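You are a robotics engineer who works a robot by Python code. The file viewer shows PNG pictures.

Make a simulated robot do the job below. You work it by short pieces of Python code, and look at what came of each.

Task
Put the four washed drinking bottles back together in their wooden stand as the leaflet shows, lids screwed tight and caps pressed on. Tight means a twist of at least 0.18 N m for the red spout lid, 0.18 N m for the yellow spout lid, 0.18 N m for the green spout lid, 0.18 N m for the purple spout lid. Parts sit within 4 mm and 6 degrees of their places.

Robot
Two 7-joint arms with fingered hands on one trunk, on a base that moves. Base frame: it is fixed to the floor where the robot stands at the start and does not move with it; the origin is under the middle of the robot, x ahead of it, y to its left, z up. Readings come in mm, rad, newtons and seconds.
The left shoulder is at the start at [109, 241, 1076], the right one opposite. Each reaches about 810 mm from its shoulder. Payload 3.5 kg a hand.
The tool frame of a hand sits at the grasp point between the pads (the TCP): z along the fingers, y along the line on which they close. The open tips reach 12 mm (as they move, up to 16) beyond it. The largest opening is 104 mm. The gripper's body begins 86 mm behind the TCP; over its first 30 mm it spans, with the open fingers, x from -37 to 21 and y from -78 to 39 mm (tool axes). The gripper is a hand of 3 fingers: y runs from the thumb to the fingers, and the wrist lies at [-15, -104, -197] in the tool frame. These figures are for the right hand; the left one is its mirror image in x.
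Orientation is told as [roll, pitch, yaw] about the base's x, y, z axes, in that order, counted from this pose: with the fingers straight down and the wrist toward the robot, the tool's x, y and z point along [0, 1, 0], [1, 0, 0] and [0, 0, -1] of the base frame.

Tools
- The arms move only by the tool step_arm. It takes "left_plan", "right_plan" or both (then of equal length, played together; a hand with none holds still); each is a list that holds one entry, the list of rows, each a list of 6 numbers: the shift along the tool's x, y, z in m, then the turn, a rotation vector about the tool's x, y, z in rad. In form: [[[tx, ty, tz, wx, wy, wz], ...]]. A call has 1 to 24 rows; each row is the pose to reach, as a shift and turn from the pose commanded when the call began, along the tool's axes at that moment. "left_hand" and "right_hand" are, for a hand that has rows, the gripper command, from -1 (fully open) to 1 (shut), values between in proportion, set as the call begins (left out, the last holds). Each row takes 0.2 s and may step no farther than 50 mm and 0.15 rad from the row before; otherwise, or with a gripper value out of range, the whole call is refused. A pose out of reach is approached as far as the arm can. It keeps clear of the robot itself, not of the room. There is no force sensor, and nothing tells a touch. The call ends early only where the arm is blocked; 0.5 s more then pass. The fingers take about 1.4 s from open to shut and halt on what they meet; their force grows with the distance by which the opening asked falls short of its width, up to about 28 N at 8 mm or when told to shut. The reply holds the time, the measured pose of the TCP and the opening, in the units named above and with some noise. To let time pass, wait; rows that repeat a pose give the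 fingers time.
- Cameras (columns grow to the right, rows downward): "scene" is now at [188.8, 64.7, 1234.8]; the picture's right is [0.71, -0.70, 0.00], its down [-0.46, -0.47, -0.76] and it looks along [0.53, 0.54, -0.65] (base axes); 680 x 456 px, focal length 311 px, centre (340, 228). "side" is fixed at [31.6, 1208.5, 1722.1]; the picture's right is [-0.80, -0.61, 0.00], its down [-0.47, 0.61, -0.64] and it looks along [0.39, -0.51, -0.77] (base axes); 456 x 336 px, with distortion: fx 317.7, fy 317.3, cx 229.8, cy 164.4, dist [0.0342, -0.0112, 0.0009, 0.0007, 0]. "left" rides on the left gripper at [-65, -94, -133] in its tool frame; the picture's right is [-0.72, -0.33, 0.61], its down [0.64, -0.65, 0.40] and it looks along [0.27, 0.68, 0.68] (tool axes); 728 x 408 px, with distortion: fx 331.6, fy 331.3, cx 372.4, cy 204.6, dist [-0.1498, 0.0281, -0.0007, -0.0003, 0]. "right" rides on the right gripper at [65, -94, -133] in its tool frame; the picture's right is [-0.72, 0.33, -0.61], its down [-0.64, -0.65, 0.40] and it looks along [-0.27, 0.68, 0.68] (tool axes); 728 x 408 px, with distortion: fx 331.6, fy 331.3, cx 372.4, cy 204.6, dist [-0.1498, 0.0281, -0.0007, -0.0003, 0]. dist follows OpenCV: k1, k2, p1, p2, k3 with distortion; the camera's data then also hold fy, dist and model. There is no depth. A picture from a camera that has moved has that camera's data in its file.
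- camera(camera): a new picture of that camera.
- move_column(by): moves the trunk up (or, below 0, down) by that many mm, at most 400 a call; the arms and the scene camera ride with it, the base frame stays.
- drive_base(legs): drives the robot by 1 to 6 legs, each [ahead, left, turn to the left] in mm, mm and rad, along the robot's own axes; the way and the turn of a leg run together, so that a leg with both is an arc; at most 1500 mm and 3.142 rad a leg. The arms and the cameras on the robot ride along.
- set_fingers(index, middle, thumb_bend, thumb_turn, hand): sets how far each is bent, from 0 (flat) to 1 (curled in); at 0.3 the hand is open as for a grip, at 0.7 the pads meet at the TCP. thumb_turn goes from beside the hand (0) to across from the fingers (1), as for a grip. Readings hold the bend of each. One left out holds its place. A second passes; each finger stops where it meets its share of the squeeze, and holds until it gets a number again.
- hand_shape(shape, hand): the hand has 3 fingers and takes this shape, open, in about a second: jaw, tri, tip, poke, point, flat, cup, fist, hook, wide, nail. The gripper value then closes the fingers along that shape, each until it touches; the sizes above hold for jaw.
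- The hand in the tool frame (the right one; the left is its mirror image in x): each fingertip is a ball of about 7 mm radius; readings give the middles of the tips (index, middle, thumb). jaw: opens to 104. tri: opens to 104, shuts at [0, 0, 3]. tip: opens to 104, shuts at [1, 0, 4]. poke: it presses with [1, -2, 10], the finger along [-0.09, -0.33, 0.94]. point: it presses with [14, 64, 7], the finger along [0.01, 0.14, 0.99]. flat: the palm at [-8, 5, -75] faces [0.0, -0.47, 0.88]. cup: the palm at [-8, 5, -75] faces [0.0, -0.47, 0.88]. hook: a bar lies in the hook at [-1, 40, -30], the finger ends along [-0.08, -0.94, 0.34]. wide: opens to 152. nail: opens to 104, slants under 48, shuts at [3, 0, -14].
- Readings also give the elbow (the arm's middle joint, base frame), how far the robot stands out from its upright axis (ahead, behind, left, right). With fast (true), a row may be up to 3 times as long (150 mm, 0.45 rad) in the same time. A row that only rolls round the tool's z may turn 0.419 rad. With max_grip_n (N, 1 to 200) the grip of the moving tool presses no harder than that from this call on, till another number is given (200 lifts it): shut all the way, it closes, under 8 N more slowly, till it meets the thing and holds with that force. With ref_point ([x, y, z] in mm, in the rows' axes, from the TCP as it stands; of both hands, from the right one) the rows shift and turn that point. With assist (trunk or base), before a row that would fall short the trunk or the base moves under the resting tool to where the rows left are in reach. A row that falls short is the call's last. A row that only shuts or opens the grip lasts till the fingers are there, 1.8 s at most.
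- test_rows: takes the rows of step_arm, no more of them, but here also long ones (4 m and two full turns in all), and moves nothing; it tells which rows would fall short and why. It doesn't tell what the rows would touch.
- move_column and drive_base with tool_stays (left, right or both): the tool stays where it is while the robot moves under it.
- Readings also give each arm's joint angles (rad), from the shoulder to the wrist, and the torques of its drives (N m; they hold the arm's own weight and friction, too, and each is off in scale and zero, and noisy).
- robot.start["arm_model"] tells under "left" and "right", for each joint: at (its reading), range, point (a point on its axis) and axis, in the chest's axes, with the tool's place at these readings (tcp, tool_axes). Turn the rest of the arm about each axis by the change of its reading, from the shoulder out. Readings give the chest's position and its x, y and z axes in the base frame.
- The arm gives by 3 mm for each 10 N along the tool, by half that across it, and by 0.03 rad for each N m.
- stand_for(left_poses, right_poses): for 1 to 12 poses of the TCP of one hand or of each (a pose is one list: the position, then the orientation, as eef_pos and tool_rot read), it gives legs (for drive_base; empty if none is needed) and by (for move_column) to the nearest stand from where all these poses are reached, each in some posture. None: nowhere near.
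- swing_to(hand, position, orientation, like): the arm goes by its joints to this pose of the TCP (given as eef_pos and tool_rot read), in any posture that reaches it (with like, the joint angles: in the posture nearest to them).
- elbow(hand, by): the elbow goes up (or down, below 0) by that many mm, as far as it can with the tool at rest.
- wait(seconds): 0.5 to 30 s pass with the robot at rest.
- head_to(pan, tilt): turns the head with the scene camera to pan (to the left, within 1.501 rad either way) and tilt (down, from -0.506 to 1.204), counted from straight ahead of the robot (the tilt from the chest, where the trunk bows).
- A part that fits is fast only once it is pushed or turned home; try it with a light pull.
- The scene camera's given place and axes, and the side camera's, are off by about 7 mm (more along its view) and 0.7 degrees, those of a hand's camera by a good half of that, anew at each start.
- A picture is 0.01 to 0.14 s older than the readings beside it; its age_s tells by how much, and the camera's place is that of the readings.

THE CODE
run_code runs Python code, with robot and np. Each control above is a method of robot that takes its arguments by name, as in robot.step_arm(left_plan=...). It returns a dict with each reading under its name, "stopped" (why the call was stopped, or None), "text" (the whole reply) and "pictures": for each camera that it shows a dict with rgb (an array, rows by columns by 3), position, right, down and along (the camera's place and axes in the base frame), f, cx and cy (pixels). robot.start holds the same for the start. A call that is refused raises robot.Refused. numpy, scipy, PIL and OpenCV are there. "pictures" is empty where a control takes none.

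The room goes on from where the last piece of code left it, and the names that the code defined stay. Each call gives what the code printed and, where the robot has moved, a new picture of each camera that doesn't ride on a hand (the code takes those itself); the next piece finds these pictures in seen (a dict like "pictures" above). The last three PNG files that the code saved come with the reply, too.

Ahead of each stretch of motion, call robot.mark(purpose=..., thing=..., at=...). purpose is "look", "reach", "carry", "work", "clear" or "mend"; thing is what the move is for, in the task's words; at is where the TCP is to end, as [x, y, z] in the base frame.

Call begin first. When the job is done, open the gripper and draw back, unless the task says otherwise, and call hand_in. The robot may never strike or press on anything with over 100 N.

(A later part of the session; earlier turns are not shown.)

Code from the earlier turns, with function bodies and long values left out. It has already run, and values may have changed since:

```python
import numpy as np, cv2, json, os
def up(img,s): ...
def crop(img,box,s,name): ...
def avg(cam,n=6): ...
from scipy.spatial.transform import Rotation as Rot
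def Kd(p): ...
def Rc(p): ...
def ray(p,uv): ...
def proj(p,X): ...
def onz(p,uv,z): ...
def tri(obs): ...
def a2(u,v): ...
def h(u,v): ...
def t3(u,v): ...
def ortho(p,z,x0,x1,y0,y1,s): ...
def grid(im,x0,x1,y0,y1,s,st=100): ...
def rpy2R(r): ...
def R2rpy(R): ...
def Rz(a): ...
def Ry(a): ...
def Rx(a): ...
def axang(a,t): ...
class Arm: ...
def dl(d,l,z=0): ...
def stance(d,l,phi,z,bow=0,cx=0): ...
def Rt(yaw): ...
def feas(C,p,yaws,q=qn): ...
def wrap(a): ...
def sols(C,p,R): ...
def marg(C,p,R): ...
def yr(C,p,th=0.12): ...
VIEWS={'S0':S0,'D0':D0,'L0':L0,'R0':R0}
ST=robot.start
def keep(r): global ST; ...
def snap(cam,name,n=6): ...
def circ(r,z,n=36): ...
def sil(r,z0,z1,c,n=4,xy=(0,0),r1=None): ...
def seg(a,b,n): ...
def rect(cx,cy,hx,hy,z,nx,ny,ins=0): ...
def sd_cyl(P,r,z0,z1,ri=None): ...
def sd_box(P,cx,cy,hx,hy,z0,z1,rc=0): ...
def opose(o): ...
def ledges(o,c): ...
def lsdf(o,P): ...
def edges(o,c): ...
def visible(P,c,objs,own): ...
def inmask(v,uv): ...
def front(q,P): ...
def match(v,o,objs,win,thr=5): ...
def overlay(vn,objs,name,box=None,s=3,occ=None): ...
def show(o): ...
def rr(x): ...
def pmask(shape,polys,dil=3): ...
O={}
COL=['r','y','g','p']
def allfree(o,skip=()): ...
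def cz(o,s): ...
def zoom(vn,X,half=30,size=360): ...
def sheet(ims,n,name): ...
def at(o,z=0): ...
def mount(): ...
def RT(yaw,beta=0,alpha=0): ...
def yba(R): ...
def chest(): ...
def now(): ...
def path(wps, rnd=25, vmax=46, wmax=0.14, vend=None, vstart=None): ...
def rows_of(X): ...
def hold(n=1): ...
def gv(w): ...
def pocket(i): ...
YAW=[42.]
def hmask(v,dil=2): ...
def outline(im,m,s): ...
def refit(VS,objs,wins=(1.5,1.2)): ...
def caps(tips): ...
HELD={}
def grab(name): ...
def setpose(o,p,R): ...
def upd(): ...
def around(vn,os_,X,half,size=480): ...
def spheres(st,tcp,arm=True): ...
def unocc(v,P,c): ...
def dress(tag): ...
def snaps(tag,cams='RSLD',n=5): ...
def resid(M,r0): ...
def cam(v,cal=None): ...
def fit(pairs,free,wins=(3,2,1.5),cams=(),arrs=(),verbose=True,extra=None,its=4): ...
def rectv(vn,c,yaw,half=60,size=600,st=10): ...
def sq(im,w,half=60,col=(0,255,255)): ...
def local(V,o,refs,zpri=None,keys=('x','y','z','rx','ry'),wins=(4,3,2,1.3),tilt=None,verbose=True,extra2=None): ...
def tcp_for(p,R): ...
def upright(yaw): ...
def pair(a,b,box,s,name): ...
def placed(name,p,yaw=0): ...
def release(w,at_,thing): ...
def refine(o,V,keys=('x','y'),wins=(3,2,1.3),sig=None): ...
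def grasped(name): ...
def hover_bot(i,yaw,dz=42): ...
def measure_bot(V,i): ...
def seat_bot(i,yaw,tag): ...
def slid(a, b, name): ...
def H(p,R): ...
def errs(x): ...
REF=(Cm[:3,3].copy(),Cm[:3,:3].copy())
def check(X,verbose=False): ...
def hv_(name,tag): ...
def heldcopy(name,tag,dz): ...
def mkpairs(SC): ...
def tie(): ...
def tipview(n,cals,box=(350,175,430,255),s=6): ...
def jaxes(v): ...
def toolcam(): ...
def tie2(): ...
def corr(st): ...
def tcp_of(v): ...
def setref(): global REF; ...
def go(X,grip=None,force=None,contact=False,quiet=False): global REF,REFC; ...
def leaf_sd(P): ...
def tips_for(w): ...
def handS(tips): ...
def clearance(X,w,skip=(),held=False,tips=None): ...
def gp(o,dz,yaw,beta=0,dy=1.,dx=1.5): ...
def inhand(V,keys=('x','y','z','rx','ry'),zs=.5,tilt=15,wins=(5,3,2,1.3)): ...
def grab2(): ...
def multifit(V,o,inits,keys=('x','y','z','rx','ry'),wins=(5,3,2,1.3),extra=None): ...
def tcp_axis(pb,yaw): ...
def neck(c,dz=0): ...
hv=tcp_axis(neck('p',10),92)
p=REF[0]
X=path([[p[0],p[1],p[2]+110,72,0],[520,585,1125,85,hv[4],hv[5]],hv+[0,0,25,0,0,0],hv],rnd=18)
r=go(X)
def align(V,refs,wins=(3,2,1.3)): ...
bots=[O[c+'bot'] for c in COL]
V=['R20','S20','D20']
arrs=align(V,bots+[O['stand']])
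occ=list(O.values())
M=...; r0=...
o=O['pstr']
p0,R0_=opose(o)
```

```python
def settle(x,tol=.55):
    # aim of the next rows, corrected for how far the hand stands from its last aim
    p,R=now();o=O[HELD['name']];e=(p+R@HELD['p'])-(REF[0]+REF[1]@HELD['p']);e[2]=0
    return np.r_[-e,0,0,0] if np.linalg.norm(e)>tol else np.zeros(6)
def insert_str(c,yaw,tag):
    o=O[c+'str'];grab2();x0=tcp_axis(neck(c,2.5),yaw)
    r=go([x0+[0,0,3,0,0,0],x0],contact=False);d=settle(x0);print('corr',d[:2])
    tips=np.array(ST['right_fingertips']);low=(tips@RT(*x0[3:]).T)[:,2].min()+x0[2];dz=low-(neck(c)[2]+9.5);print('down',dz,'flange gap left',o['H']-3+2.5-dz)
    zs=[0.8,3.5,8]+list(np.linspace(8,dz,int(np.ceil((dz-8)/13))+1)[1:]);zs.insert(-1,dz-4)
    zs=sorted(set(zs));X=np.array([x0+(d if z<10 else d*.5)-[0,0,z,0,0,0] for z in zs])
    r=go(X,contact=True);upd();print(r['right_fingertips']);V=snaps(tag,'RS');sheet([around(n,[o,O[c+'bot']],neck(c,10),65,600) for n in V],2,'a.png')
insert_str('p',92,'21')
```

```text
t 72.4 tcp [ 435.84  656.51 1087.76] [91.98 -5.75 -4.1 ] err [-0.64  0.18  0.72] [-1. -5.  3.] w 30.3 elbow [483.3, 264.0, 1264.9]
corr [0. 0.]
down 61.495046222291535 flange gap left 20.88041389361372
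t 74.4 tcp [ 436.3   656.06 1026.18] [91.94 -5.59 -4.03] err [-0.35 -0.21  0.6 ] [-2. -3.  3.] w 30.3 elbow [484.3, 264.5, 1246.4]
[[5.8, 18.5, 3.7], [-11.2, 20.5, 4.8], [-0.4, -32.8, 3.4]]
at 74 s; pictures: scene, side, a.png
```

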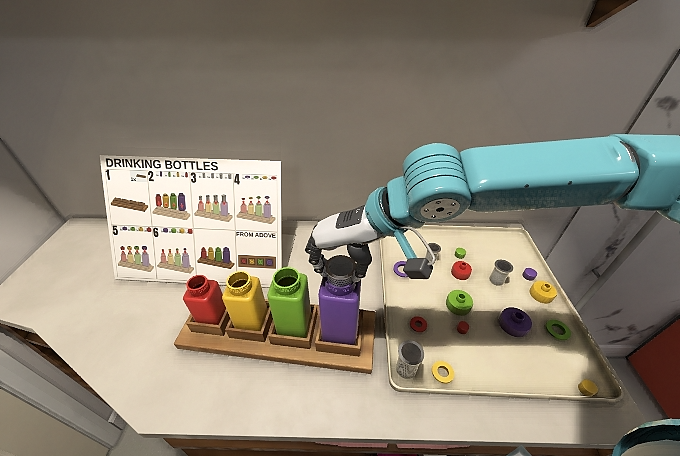

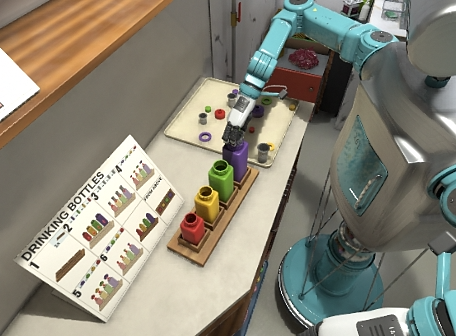

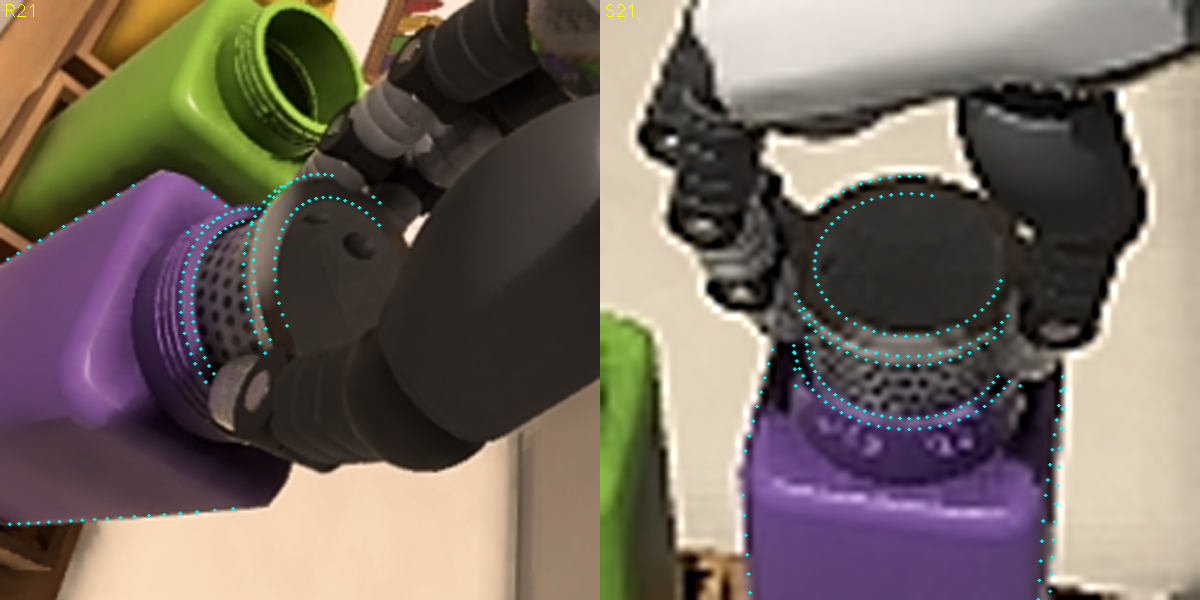

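```python
def seated_str(c):
    o=O[c+'str'];placed(c+'str',neck(c,3-o['H']))
r=release(72,REF[0]+[0,0,40],'strainer for the purple bottle');seated_str('p')
V=snaps('22','RS');sheet([around(n,[O['pstr'],O['pbot']],neck('p',0),55,500) for n in V],2,'b.png')
o=O['gstr'];g=gp(o,o['H']-8,105,dy=2.5,dx=2.5);p=REF[0];print(yr(chest(),g[:3],.3))
X=path([[p[0],p[1]-3,p[2]+28,93,-3,-2],[440,520,1035,105,0],g+[0,-2,85,0,0,0],g+[0,0,42,0,0,0]],rnd=14);check(X);clearance(X[1:],70)
```

```text
t 76.0 tcp [ 436.36  656.14 1026.2 ] [91.95 -5.63 -4.01] err [-0.28 -0.13  0.63] [-2. -3.  3.] w 71.4 elbow [484.3, 264.5, 1246.4]
[(-120, -90), (100, 250)]
8 rows; least margin 0.19 ok
clear [('pstr', 2.1), ('pbot', 2.2), ('gstr', 22.0)]
at 76 s; pictures: scene, side, b.png
```

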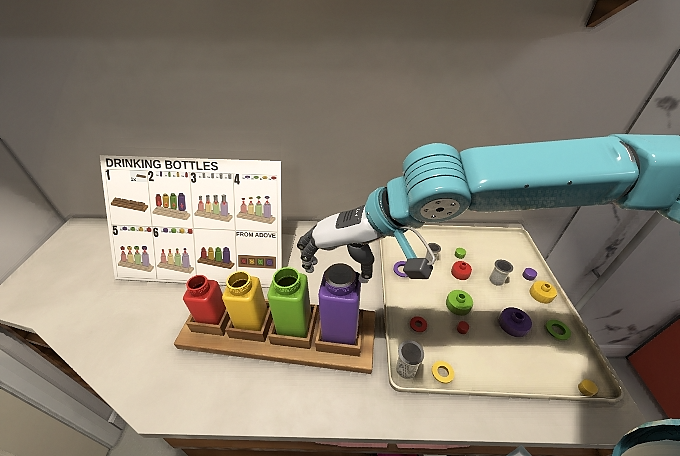

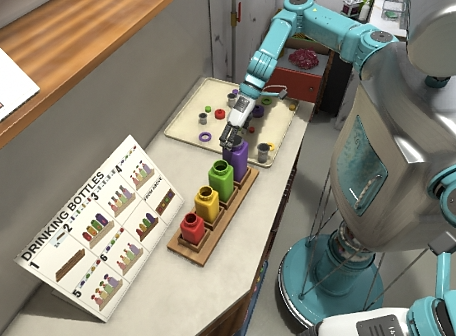

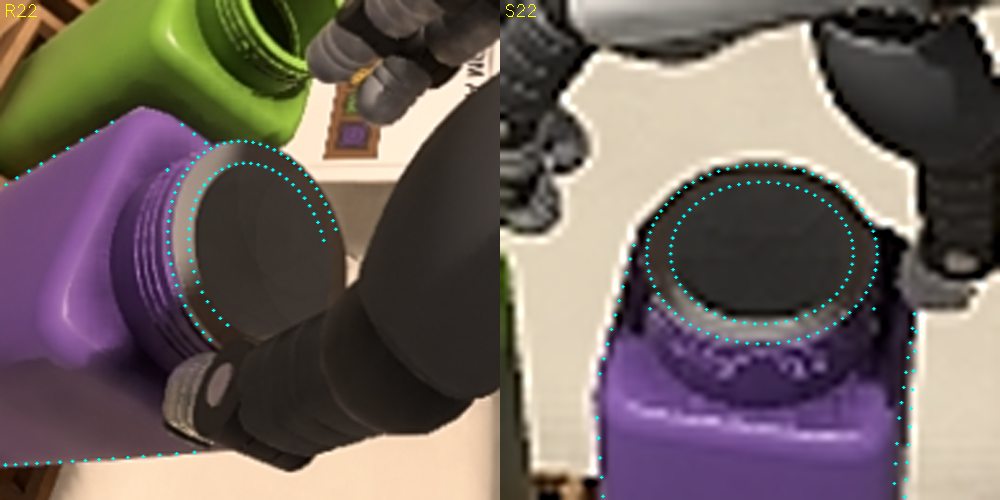

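```python
g=gp(o,o['H']-8,115,dy=2.5,dx=2.5)
X=path([[p[0],p[1]-2,p[2]+30,93,-3,-2],[438,520,1040,115,0],g+[0,-2,85,0,0,0],g+[0,0,45,0,0,0]],rnd=12);check(X);clearance(X[1:],70)
robot.mark(purpose='reach',thing='strainer for the green bottle',at=g[:3].round().tolist())
r=go(X,grip=gv(70));V=snaps('23','RSD');refine(o,['R23'],('x','y'))
g=gp(o,o['H']-8,115,dy=2.5,dx=2.5);gs0=dict(o)
r=go(path([g],vend=8));r=go(hold(),grip=1,force=5,contact=True);print(r['right_fingertips'])
grasped('gstr');V=snaps('24','RSD')
def tiltinits(o,z_pivot,ts=(0,.1)):
    p0,R0_=opose(o);piv=p0+R0_[:,2]*z_pivot;out=[(p0,R0_)]
    for t in ts[1:]:
        for a in np.arange(4)*np.pi/2+np.radians(YAW[0]):
            Rr=Rot.from_rotvec(t*np.array([np.cos(a),np.sin(a),0])).as_matrix()@R0_;out.append((piv-Rr[:,2]*z_pivot,Rr))
    return out
multifit(V,o,tiltinits(o,o['H']-11),wins=(6,4,2,1.3));grab2();print(HELD['p'],HELD['R'][:,2],HELD['p']+HELD['R'][:,2]*o['H'])
sheet([around(n,[o],at(o,40),60,600) for n in V[:2]],2,'a.png')
```

```text
8 rows; least margin 0.26 ok
clear [('pstr', 2.1), ('pbot', 2.2), ('gstr', 25.0)]
t 77.9 tcp [414.25 512.39 913.43] [115.    -0.07  -0.01] err [0.11 0.42 1.34] [-0.  0.  2.] w 69.0 elbow [434.0, 175.2, 1228.0]
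refined {'x': (417.1, 0.4), 'y': (512.8, 2.3)} {'R23': (103, 0.37)}
t 78.9 tcp [414.07 513.42 867.45] [114.88  -0.07  -0.1 ] err [ 0.13 -0.55  0.79] [ 2. -0. -2.] w 69.0 elbow [447.9, 192.8, 1217.4]
t 81.0 tcp [413.95 513.47 867.51] [114.89  -0.12  -0.1 ] err [ 0.01 -0.5   0.84] [ 2. -1. -1.] w 32.1 elbow [447.9, 192.8, 1217.4]
[[6.3, 21.4, 4.3], [-10.4, 21.5, 4.1], [-0.3, -25.6, 2.5]]
[(131, 231), (145, 241), (146, 239), (117, 214), (118, 221)] {'R24': (89, 0.3), 'S24': (97, 0.26), 'D24': (53, 0.46)}
{'k': 'str', 'x': 416.7, 'y': 510.5, 'H': 68.4, 't': 3.0, 'R': 22.9, 'r': 17.5, 'b': 18.5, 'z': 808.3, 'rx': -43.6, 'ry': -8.3, 'yaw': -0.0}
[-1.14 -3.96 59.16] [-0.01  0.04 -1.  ] [-2.03 -0.91 -9.14]
at 81 s; pictures: scene, side, a.png
```

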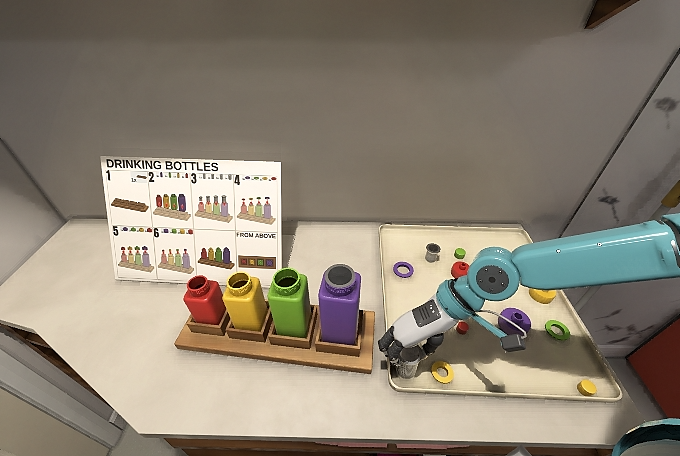

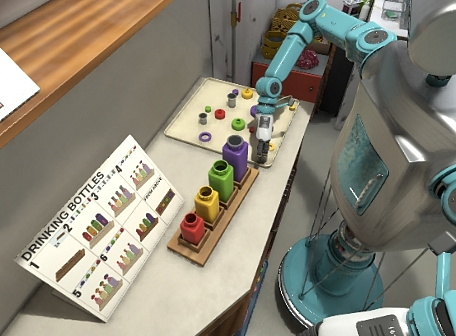

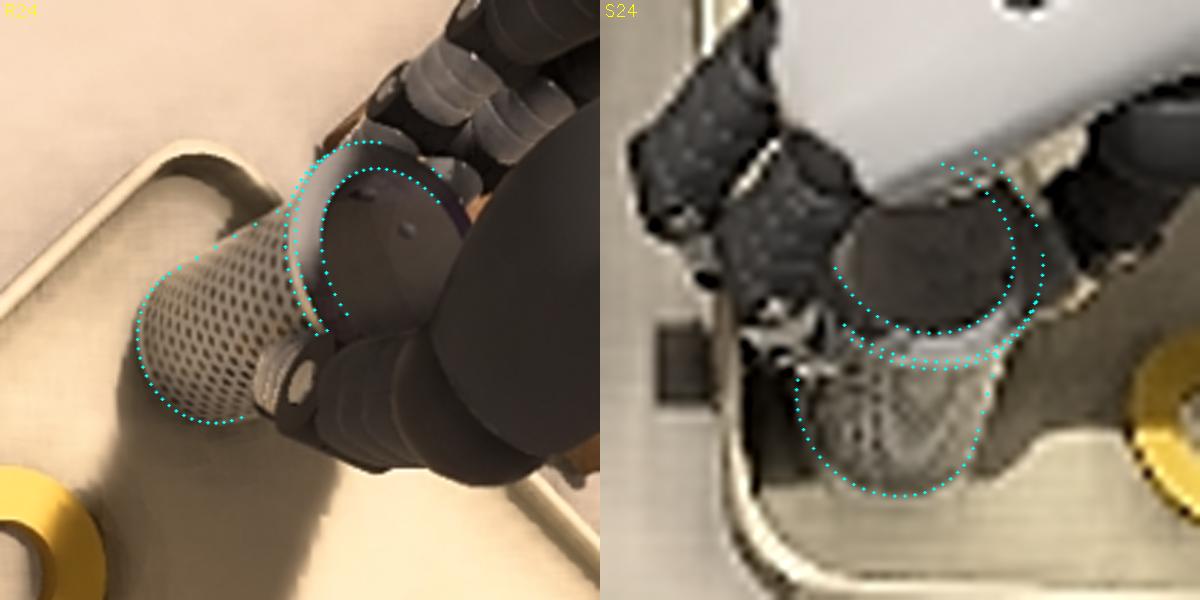

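```python
def measure_on(c,tag,cams='RSD',zp=None,show_=True):
    V=snaps(tag,cams);o=O[HELD['name']];upd();occ=list(O.values());b=O[c+'bot']
    arrs=align(V,bots+[O['stand']],wins=(2.5,1.5))
    x0=at(b);M,r0,sd=fit([(n,x,occ) for n in V for x in bots+[O['stand']]],[(b,k) for k in('x','y')],wins=(1.5,1.2),arrs=arrs,verbose=False,its=3);print('bottle moved',at(b)-x0)
    p0,R0_=opose(o)
    multifit(V,o,[(p0+d,R0_) for d in([0,0,0],[1.5,0,0],[-1.5,0,0],[0,1.5,0],[0,-1.5,0])],wins=(3,2,1.3));print('slip',at(o)-p0,'off',at(o)-neck(c))
    sheet([around(n,[o,b],neck(c,25),60,550) for n in V],3,'a.png');return V
hv=tcp_axis(neck('g',10),92);p=REF[0];print(hv)
X=path([[p[0]+2,p[1],p[2]+130,113,0],[436,570,1100,100,hv[4],hv[5]],[430,725,1095,*hv[3:]],hv+[0,0,14,0,0,0],hv],rnd=14);check(X);clearance(X[2:],34,held=True)
robot.mark(purpose='carry',thing='strainer for the green bottle',at=(hv[:3]-[0,0,57]).round().tolist())
r=go(X);print(r['right_fingertips']);V=measure_on('g','25')
```

```text
[ 423.35  746.35 1057.12   91.98   -0.74   -2.56]
12 rows; least margin 0.2 ok
clear [('gbot', 10.0), ('pstr', 21.3), ('pbot', 24.3)]
t 83.8 tcp [ 422.67  746.64 1055.51] [92.03 -0.5  -2.18] err [ 0.82  0.26 -0.79] [-6.  2. -2.] w 32.1 elbow [498.6, 365.7, 1264.4]
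[[6.3, 21.4, 4.3], [-11.2, 21.1, 3.5], [-0.3, -25.6, 2.5]]
{'R25': (440, 0.27), 'S25': (516, 0.27), 'D25': (421, 0.2)}
{'R25': [-0.4, -0.7, 0.1, 1.5, -0.4, 0.3], 'S25': [-0.0, 0.0, 0.1, -0.0, -0.3, -0.2], 'D25': [0.1, -0.1, 0.0, 0.2, 0.3, -0.1]}
bottle moved [ 0.16 -0.37  0.  ]
[(167, 262), (169, 258), (169, 262), (168, 262), (166, 261)] {'R25': (94, 0.28), 'S25': (94, 0.25), 'D25': (70, 0.3)}
{'k': 'str', 'x': 424.2, 'y': 745.1, 'H': 68.4, 't': 3.0, 'R': 22.9, 'r': 17.5, 'b': 18.5, 'z': 996.8, 'rx': -3.1, 'ry': 0.7, 'yaw': -22.8}
slip [-0.18  0.16  0.57] off [-1.27  0.42  8.97]
at 84 s; pictures: scene, side, a.png
```

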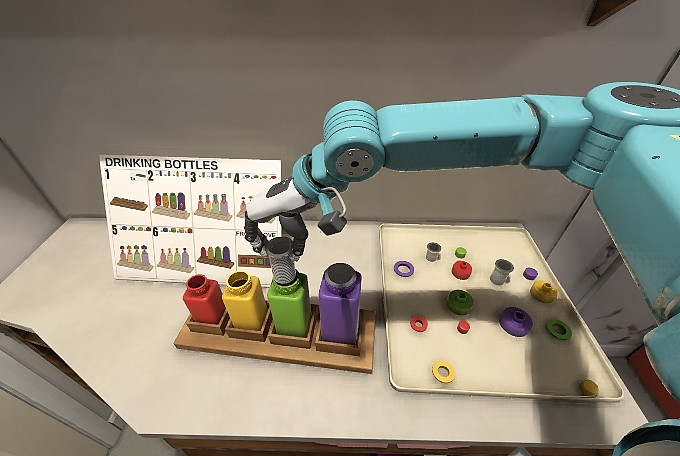

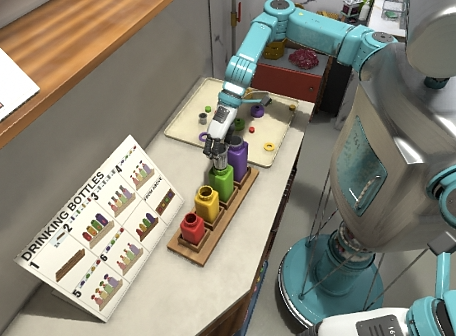

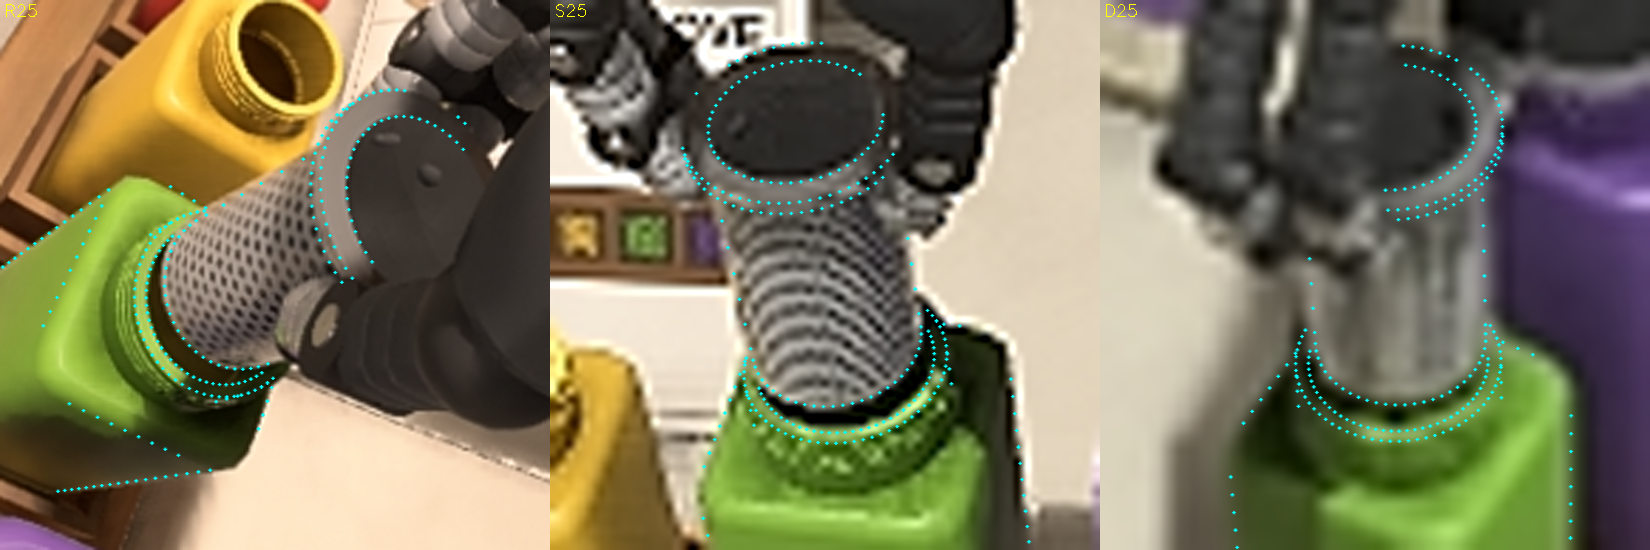

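```python
def check_in(tag,tol=2.):
    # has the held part moved in the grip?
    o=O[HELD['name']];upd();x=dict(o);occ=[x]+[y for y in O.values() if y is not o];p0=at(o,o.get('H',o.get('h')))
    M,r0,sd=fit([('R'+tag,x,occ)],[(x,k) for k in('x','y')],wins=(5,3,1.5),verbose=False,its=3);d=at(x,o.get('H',o.get('h')))-p0;rr_=np.concatenate(r0);print('in-grip shift',d,np.median(abs(rr_)).round(2),len(rr_));assert np.linalg.norm(d)<tol and np.median(abs(rr_))<.6
insert_str('g',92,'26');check_in('26')
r=release(64,REF[0]+[0,0,40],'strainer for the green bottle');seated_str('g')
V=snaps('27','RS');sheet([around(n,[O['gstr'],O['gbot']],neck('g',0),55,500) for n in V],2,'b.png')
o=O['ystr'];g=gp(o,o['H']-7,35,dy=1.5,dx=2.5);p=REF[0];print(yr(chest(),g[:3],.3))
X=path([[p[0],p[1],p[2]+45,92,0,-1],[540,640,1055,75,0],g+[-10,15,100,0,0,0],g+[0,0,45,0,0,0]],rnd=14);check(X);clearance(X[1:],64)
```

```text
t 84.5 tcp [ 423.46  745.75 1049.95] [92.03 -0.44 -2.23] err [-0.47 -0.28  0.88] [-2.  2.  1.] w 32.1 elbow [497.5, 359.6, 1262.5]
corr [0.56 0.42]
down 48.13943402884172 flange gap left 19.729079329119813
t 86.5 tcp [ 424.53  746.61 1001.5 ] [92.02 -0.52 -2.41] err [0.16 0.4  0.54] [1. 0. 1.] w 32.0 elbow [496.3, 365.9, 1236.7]
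[[6.3, 21.4, 4.3], [-11.2, 21.1, 3.5], [-0.3, -25.6, 2.5]]
in-grip shift [ 0.57 -0.42  0.  ] 0.33 67
t 87.8 tcp [ 424.44  746.19 1001.23] [92.   -0.51 -2.33] err [ 0.07 -0.01  0.28] [-1.  0.  0.] w 64.0 elbow [501.9, 362.4, 1235.8]
[(-110, 90), (250, 250)]
15 rows; least margin 0.53 ok
clear [('gstr', 5.9), ('gbot', 6.3), ('pstr', 9.7)]
at 88 s; pictures: scene, side, a.png, b.png
```

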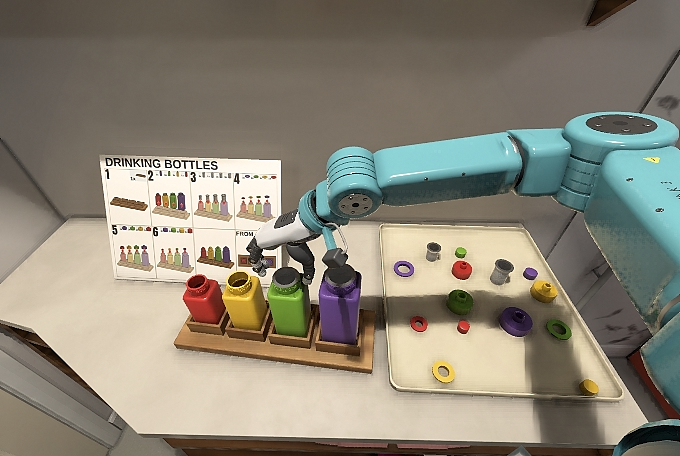

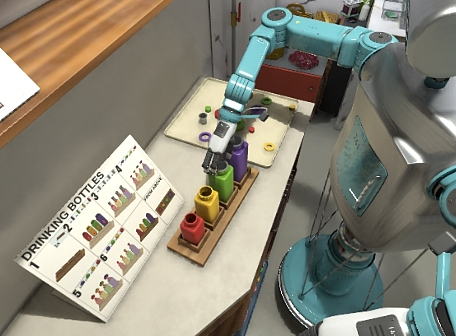

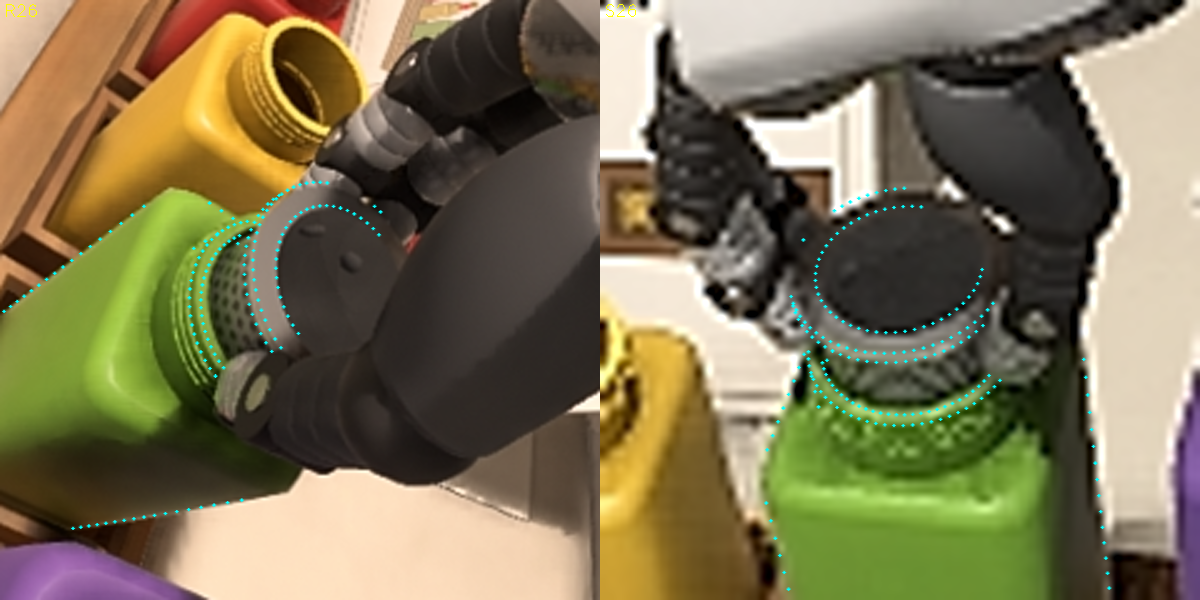

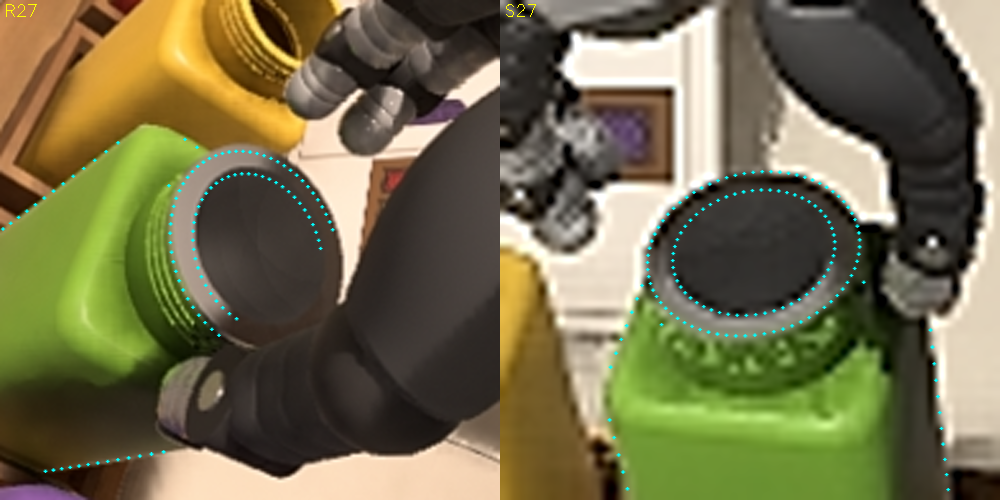

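```python
NAME={'r':'red','y':'yellow','g':'green','p':'purple'}
def pick_str(c,X,yaw,t1,t2):
    o=O[c+'str'];w=2*o['R']+24;g=gp(o,o['H']-7,yaw,dy=1.5,dx=2.5)
    robot.mark(purpose='reach',thing='strainer for the %s bottle'%NAME[c],at=g[:3].round().tolist())
    r=go(X,grip=gv(w));V=snaps(t1,'RSD');x0=at(o);refine(o,['R'+t1],('x','y'));assert np.linalg.norm(at(o)-x0)<5
    g=gp(o,o['H']-7,yaw,dy=1.5,dx=2.5);X=path([g],vend=8);clearance(X,w,skip=(c+'str',))
    r=go(X);r=go(hold(),grip=1,force=5,contact=True);print(r['right_fingertips'])
    grasped(c+'str');V=snaps(t2,'RSD')
    multifit(V,o,tiltinits(o,o['H']-11),wins=(6,4,2,1.3));grab2();print(HELD['p'],HELD['R'][:,2],HELD['p']+HELD['R'][:,2]*o['H'])
    sheet([around(n,[o],at(o,30),50,500) for n in V[:2]],2,'b.png')
    assert HELD['R'][2,2]<-.985 and 2*o['b']-12<r['right_grip_width']<2*o['b']+3
pick_str('y',X,35,'28','29')
hv=tcp_axis(neck('y',10),88);p=REF[0];print(hv)
X=path([[p[0]-3,p[1]+5,p[2]+85,37,0],[570,600,1060,65,hv[4],hv[5]],[450,800,1065,*hv[3:]],hv+[3,-3,22,0,0,0],hv],rnd=14);check(X);assert clearance(X[2:],30,held=True)>7
robot.mark(purpose='carry',thing='strainer for the yellow bottle',at=(hv[:3]-[0,0,44]).round().tolist())
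r=go(X);print(r['right_fingertips']);V=measure_on('y','30')
```

```text
t 91.2 tcp [702.27 331.79 900.74] [34.83 -0.19 -0.13] err [ 1.18 -0.37 -0.58] [-3.  1. -1.] w 64.0 elbow [414.3, 146.5, 1243.0]
refined {'x': (699.9, -0.2), 'y': (328.6, -0.5)} {'R28': (122, 0.17)}
clear [('rlid', 30.0), ('plid', 36.9), ('gcap', 43.9)]
t 92.2 tcp [700.29 330.83 855.46] [34.93 -0.16 -0.1 ] err [ 0.61 -0.48  1.24] [-1. -3. -1.] w 64.0 elbow [427.3, 163.7, 1228.5]
t 94.3 tcp [700.23 330.77 855.59] [34.94 -0.17 -0.12] err [ 0.55 -0.55  1.37] [-1. -3. -0.] w 27.3 elbow [427.3, 163.7, 1228.5]
[[6.3, 17.4, 3.7], [-11.5, 20.2, 4.3], [0.2, -22.9, 2.7]]
[(161, 238), (176, 257), (166, 251), (137, 227), (130, 224)] {'R29': (94, 0.24), 'S29': (70, 0.24), 'D29': (93, 0.12)}
{'k': 'str', 'x': 697.3, 'y': 328.7, 'H': 55.0, 't': 3.0, 'R': 20.2, 'r': 15.0, 'b': 15.7, 'z': 808.1, 'rx': 11.4, 'ry': 65.3, 'yaw': 0.0}
[ 0.11 -3.68 47.49] [-0.05  0.05 -1.  ] [-2.62 -0.98 -7.37]
[ 406.7   836.41 1025.54   87.93   -2.84   -2.82]
17 rows; least margin 0.49 ok
clear [('ybot', 10.0), ('gstr', 22.9), ('gbot', 24.3)]
t 98.2 tcp [ 405.03  835.01 1023.4 ] [88.08 -2.52 -2.64] err [ 0.18 -1.03 -0.33] [-1.  1. -0.] w 26.0 elbow [484.1, 453.7, 1231.1]
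[[5.3, 17.1, 3.1], [-11.1, 19.3, 4.2], [0.2, -22.9, 2.7]]
{'R30': (339, 0.42), 'S30': (481, 0.24), 'D30': (372, 0.19)}
{'R30': [-0.1, -0.4, -0.1, 1.1, -0.4, 0.6], 'S30': [0.0, 0.1, 0.1, -0.1, -0.2, -0.2], 'D30': [0.1, -0.0, 0.0, 0.1, 0.2, -0.0]}
bottle moved [ 0.4  -0.13  0.  ]
[(116, 202), (141, 209), (93, 196), (101, 197), (112, 216)] {'R30': (80, 0.19), 'S30': (64, 0.24), 'D30': (65, 0.29)}
{'k': 'str', 'x': 407.1, 'y': 833.0, 'H': 55.0, 't': 3.0, 'R': 20.2, 'r': 15.0, 'b': 15.7, 'z': 975.8, 'rx': -9.3, 'ry': 36.4, 'yaw': 53.2}
slip [ 0.13 -0.48 -0.01] off [-2.21 -1.89  7.84]
at 98 s; pictures: scene, side, b.png, a.png
```

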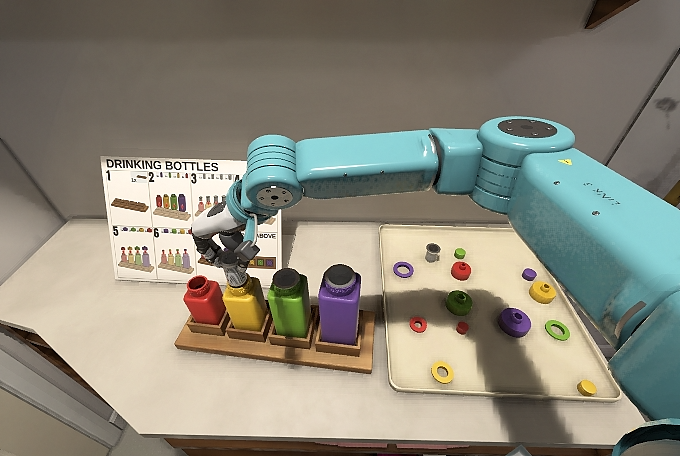

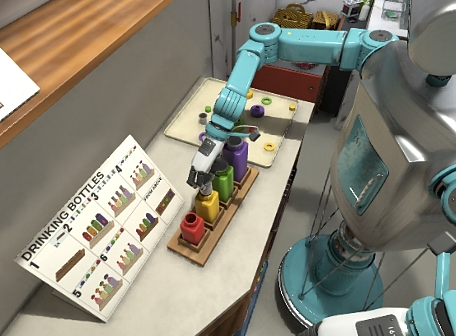

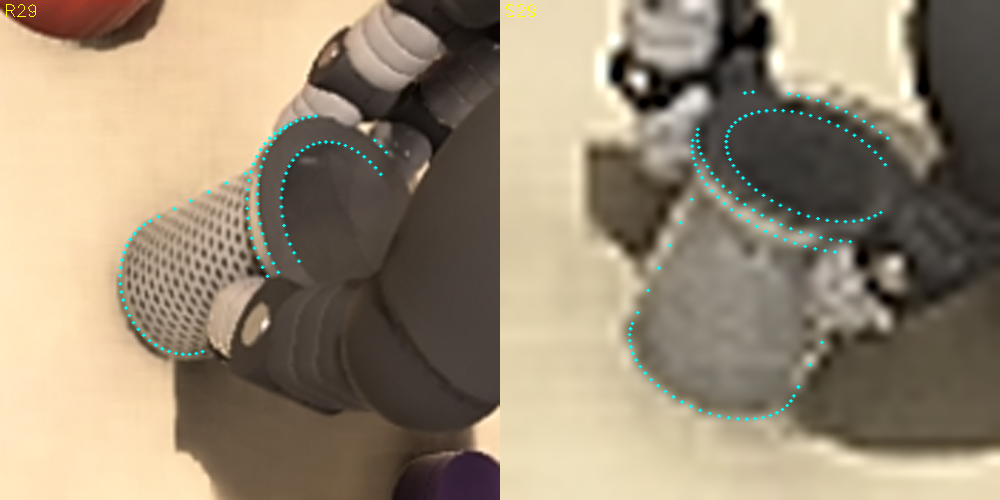

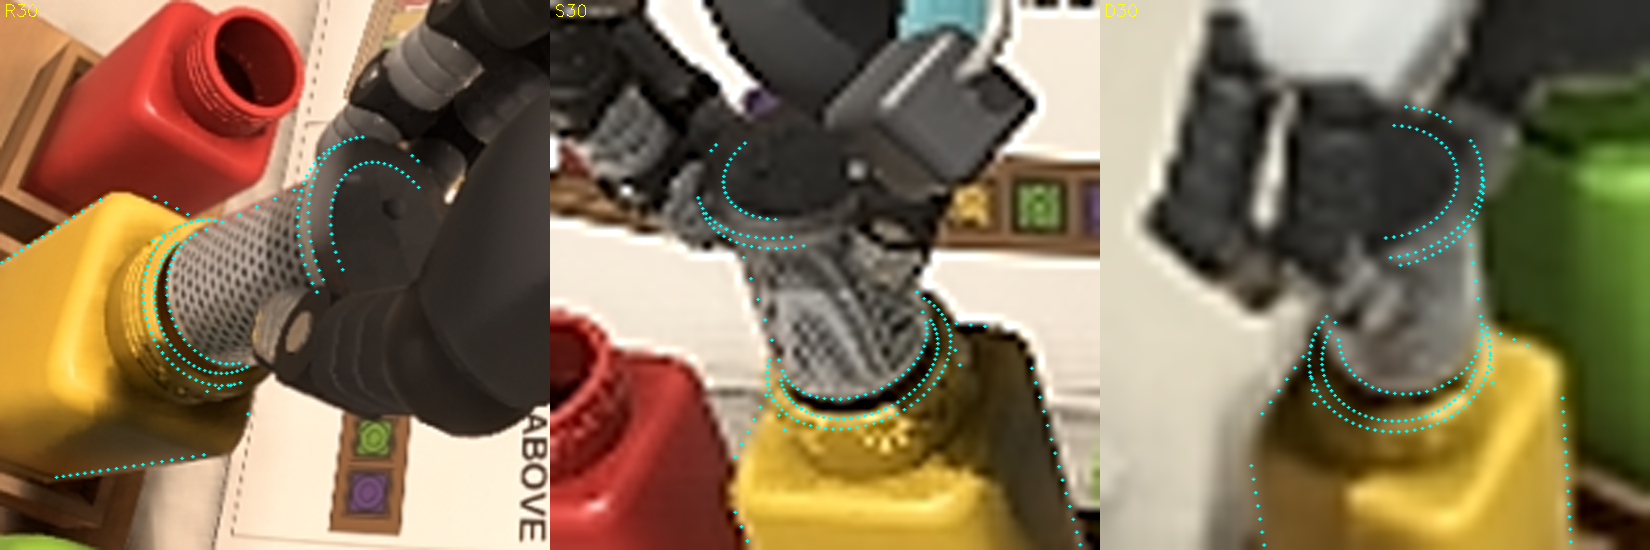

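```python
o=O['ystr'];multifit(V,o,tiltinits(o,o['H']-11,(0,.03)),wins=(3,2,1.3));off=at(o)-neck('y');print(off);assert np.linalg.norm(off[:2]-[-2.2,-1.9])<.7
insert_str('y',88,'31');check_in('31')
r=release(59,REF[0]+[0,0,40],'strainer for the yellow bottle');seated_str('y')
V=snaps('32','RS');sheet([around(n,[O['ystr'],O['ybot']],neck('y',0),55,500) for n in V],2,'b.png')
o=O['rstr'];g=gp(o,o['H']-7,45,dy=1.5,dx=2.5);p=REF[0];print(yr(chest(),g[:3],.3))
X=path([[p[0],p[1],p[2]+45,88,0,-1],[540,720,1040,70,0],g+[-15,20,100,0,0,0],g+[0,0,45,0,0,0]],rnd=14);check(X);clearance(X[1:],59)
```

```text
[(141, 220), (136, 224), (141, 213), (139, 210), (139, 222)] {'R30': (87, 0.22), 'S30': (64, 0.31), 'D30': (69, 0.29)}
{'k': 'str', 'x': 406.7, 'y': 833.5, 'H': 55.0, 't': 3.0, 'R': 20.2, 'r': 15.0, 'b': 15.7, 'z': 975.8, 'rx': 0.2, 'ry': 44.3, 'yaw': 53.2}
[-2.62 -1.41  7.86]
t 98.8 tcp [ 405.52  836.04 1018.78] [88.08 -5.22 -2.7 ] err [-0.03 -0.37  0.91] [-0. -3.  3.] w 26.0 elbow [481.9, 456.4, 1229.8]
corr [0. 0.]
down 36.65257480329774 flange gap left 17.843142263547023
t 100.7 tcp [405.55 836.85 981.25] [88.01 -5.28 -2.74] err [-0.18  0.45 -0.04] [ 0. -4.  2.] w 26.0 elbow [480.0, 458.5, 1207.7]
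[[5.3, 17.1, 3.1], [-11.1, 19.3, 4.2], [0.2, -22.9, 2.7]]
in-grip shift [ 0.44 -0.45  0.  ] 0.21 63
t 102.1 tcp [405.42 836.85 981.61] [88.03 -5.29 -2.76] err [-0.3   0.45  0.32] [ 1. -4.  3.] w 57.3 elbow [479.0, 460.5, 1209.5]
[(-70, 80)]
14 rows; least margin 0.74 ok
clear [('ystr', 6.3), ('ybot', 6.6), ('gstr', 11.6)]
at 102 s; pictures: scene, side, a.png, b.png
```

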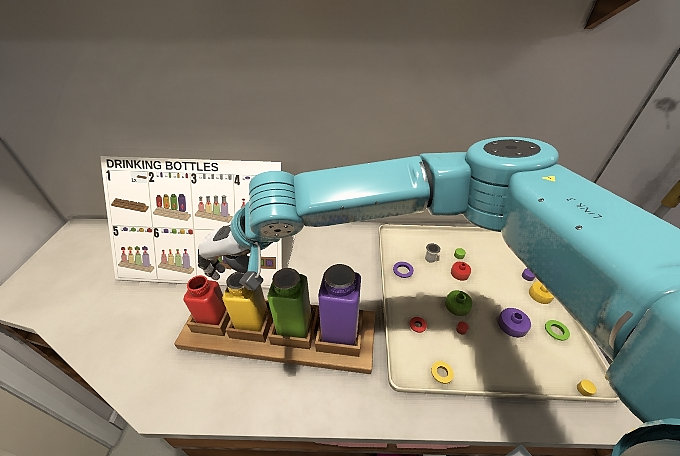

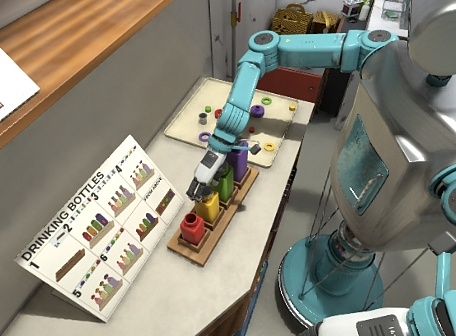

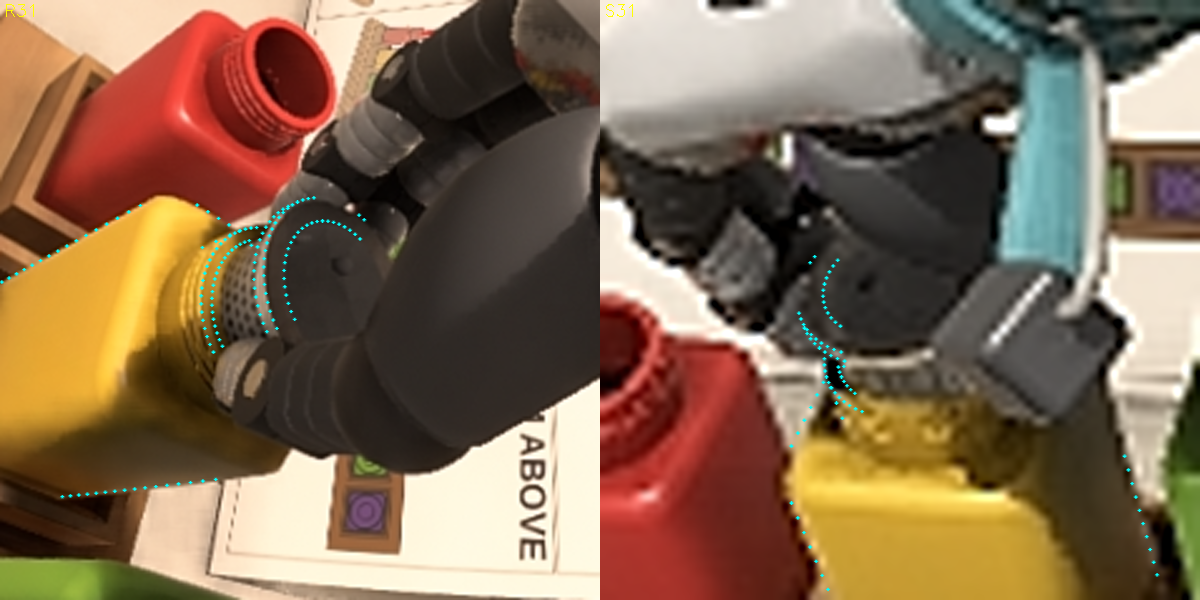

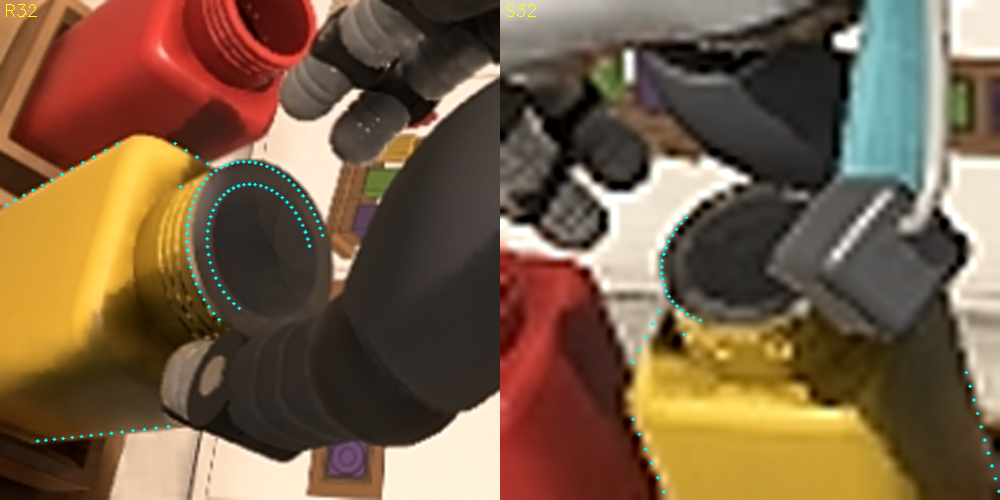

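```python
pick_str('r',X,45,'33','34')
hv=tcp_axis(neck('r',11),103);p=REF[0];print(hv)
X=path([[p[0]-3,p[1]+5,p[2]+85,47,0],[540,720,1040,75,hv[4],hv[5]],[435,880,1035,*hv[3:]],hv+[2,-2,24,0,0,0],hv],rnd=14);check(X);assert clearance(X[2:],25,held=True)>7
robot.mark(purpose='carry',thing='strainer for the red bottle',at=(hv[:3]-[0,0,31]).round().tolist())
r=go(X);print(r['right_fingertips']);V=measure_on('r','35','RSDL')
o=O['rstr'];multifit(V,o,tiltinits(o,o['H']-11,(0,.05)),wins=(3,2,1.3));off=at(o)-neck('r');print(off);sheet([around(n,[o,O['rbot']],neck('r',25),50,500) for n in V],2,'a.png')
```

```text
t 105.3 tcp [728.9  491.45 886.79] [44.73 -0.04 -0.03] err [ 0.17 -1.49 -0.25] [-3.  3. -3.] w 59.8 elbow [472.6, 240.0, 1200.2]
refined {'x': (728.6, 0.2), 'y': (488.5, -1.4)} {'R33': (127, 0.14)}
clear [('rlid', 15.2), ('pring', 53.1), ('gcap', 54.9)]
t 106.2 tcp [728.27 491.19 838.94] [44.73 -0.15 -0.03] err [ 0.31  0.06 -0.93] [-1. -2. -4.] w 59.8 elbow [470.7, 257.4, 1176.6]
t 108.1 tcp [728.18 491.18 838.93] [44.71 -0.17 -0.01] err [ 0.22  0.04 -0.93] [-2. -2. -5.] w 18.3 elbow [470.7, 257.4, 1176.6]
[[5.2, 14.1, 4.3], [-10.8, 17.5, 4.0], [0.2, -21.8, 3.2]]
[(143, 233), (143, 235), (144, 240), (116, 217), (136, 222)] {'R34': (85, 0.29), 'S34': (71, 0.23), 'D34': (84, 0.38)}
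{'k': 'str', 'x': 726.4, 'y': 486.1, 'H': 40.6, 't': 3.0, 'R': 17.9, 'r': 12.6, 'b': 13.6, 'z': 808.0, 'rx': -7.2, 'ry': 36.6, 'yaw': -0.0}
[-2.26 -4.87 30.95] [-0.02  0.03 -1.  ] [-3.22 -3.6  -9.62]
[390.98 922.11 990.54 102.98  -1.35  -1.79]
17 rows; least margin 0.59 ok
clear [('rbot', 11.0), ('rlid', 18.5), ('ystr', 22.8)]
t 112.0 tcp [388.46 922.39 987.88] [103.16  -0.8   -1.67] err [-1.03  0.5  -0.66] [-2.  5.  2.] w 18.3 elbow [435.1, 537.7, 1211.2]
[[7.4, 14.5, 3.9], [-10.6, 16.5, 4.1], [1.2, -20.9, 3.3]]
{'R35': (183, 0.41), 'S35': (447, 0.21), 'D35': (332, 0.19), 'L35': (112, 0.41)}
{'R35': [-0.1, 0.3, -0.6, -0.8, -1.3, 0.1], 'S35': [0.1, 0.0, -0.0, -0.0, -0.0, 0.3], 'D35': [0.0, 0.0, 0.0, -0.1, 0.1, -0.0], 'L35': [-0.0, -0.2, 0.3, 0.0, -1.2, -0.6]}
bottle moved [-0.28 -0.59  0.  ]
[(181, 297), (148, 283), (180, 291), (163, 292), (185, 305)] {'R35': (89, 0.25), 'S35': (83, 0.27), 'D35': (45, 0.21), 'L35': (88, 0.47)}
{'k': 'str', 'x': 391.4, 'y': 918.4, 'H': 40.6, 't': 3.0, 'R': 17.9, 'r': 12.6, 'b': 13.6, 'z': 955.8, 'rx': -24.3, 'ry': 33.7, 'yaw': 58.5}
slip [-0.56 -0.75 -1.03] off [-3.07  0.01  7.29]
[(182, 299), (184, 296), (180, 295), (181, 297), (183, 296)] {'R35': (87, 0.27), 'S35': (79, 0.23), 'D35': (46, 0.19), 'L35': (84, 0.41)}
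{'k': 'str', 'x': 391.2, 'y': 918.7, 'H': 40.6, 't': 3.0, 'R': 17.9, 'r': 12.6, 'b': 13.6, 'z': 955.6, 'rx': -21.0, 'ry': 40.5, 'yaw': 58.5}
[-3.29  0.29  7.07]
at 112 s; pictures: scene, side, b.png, a.png
```

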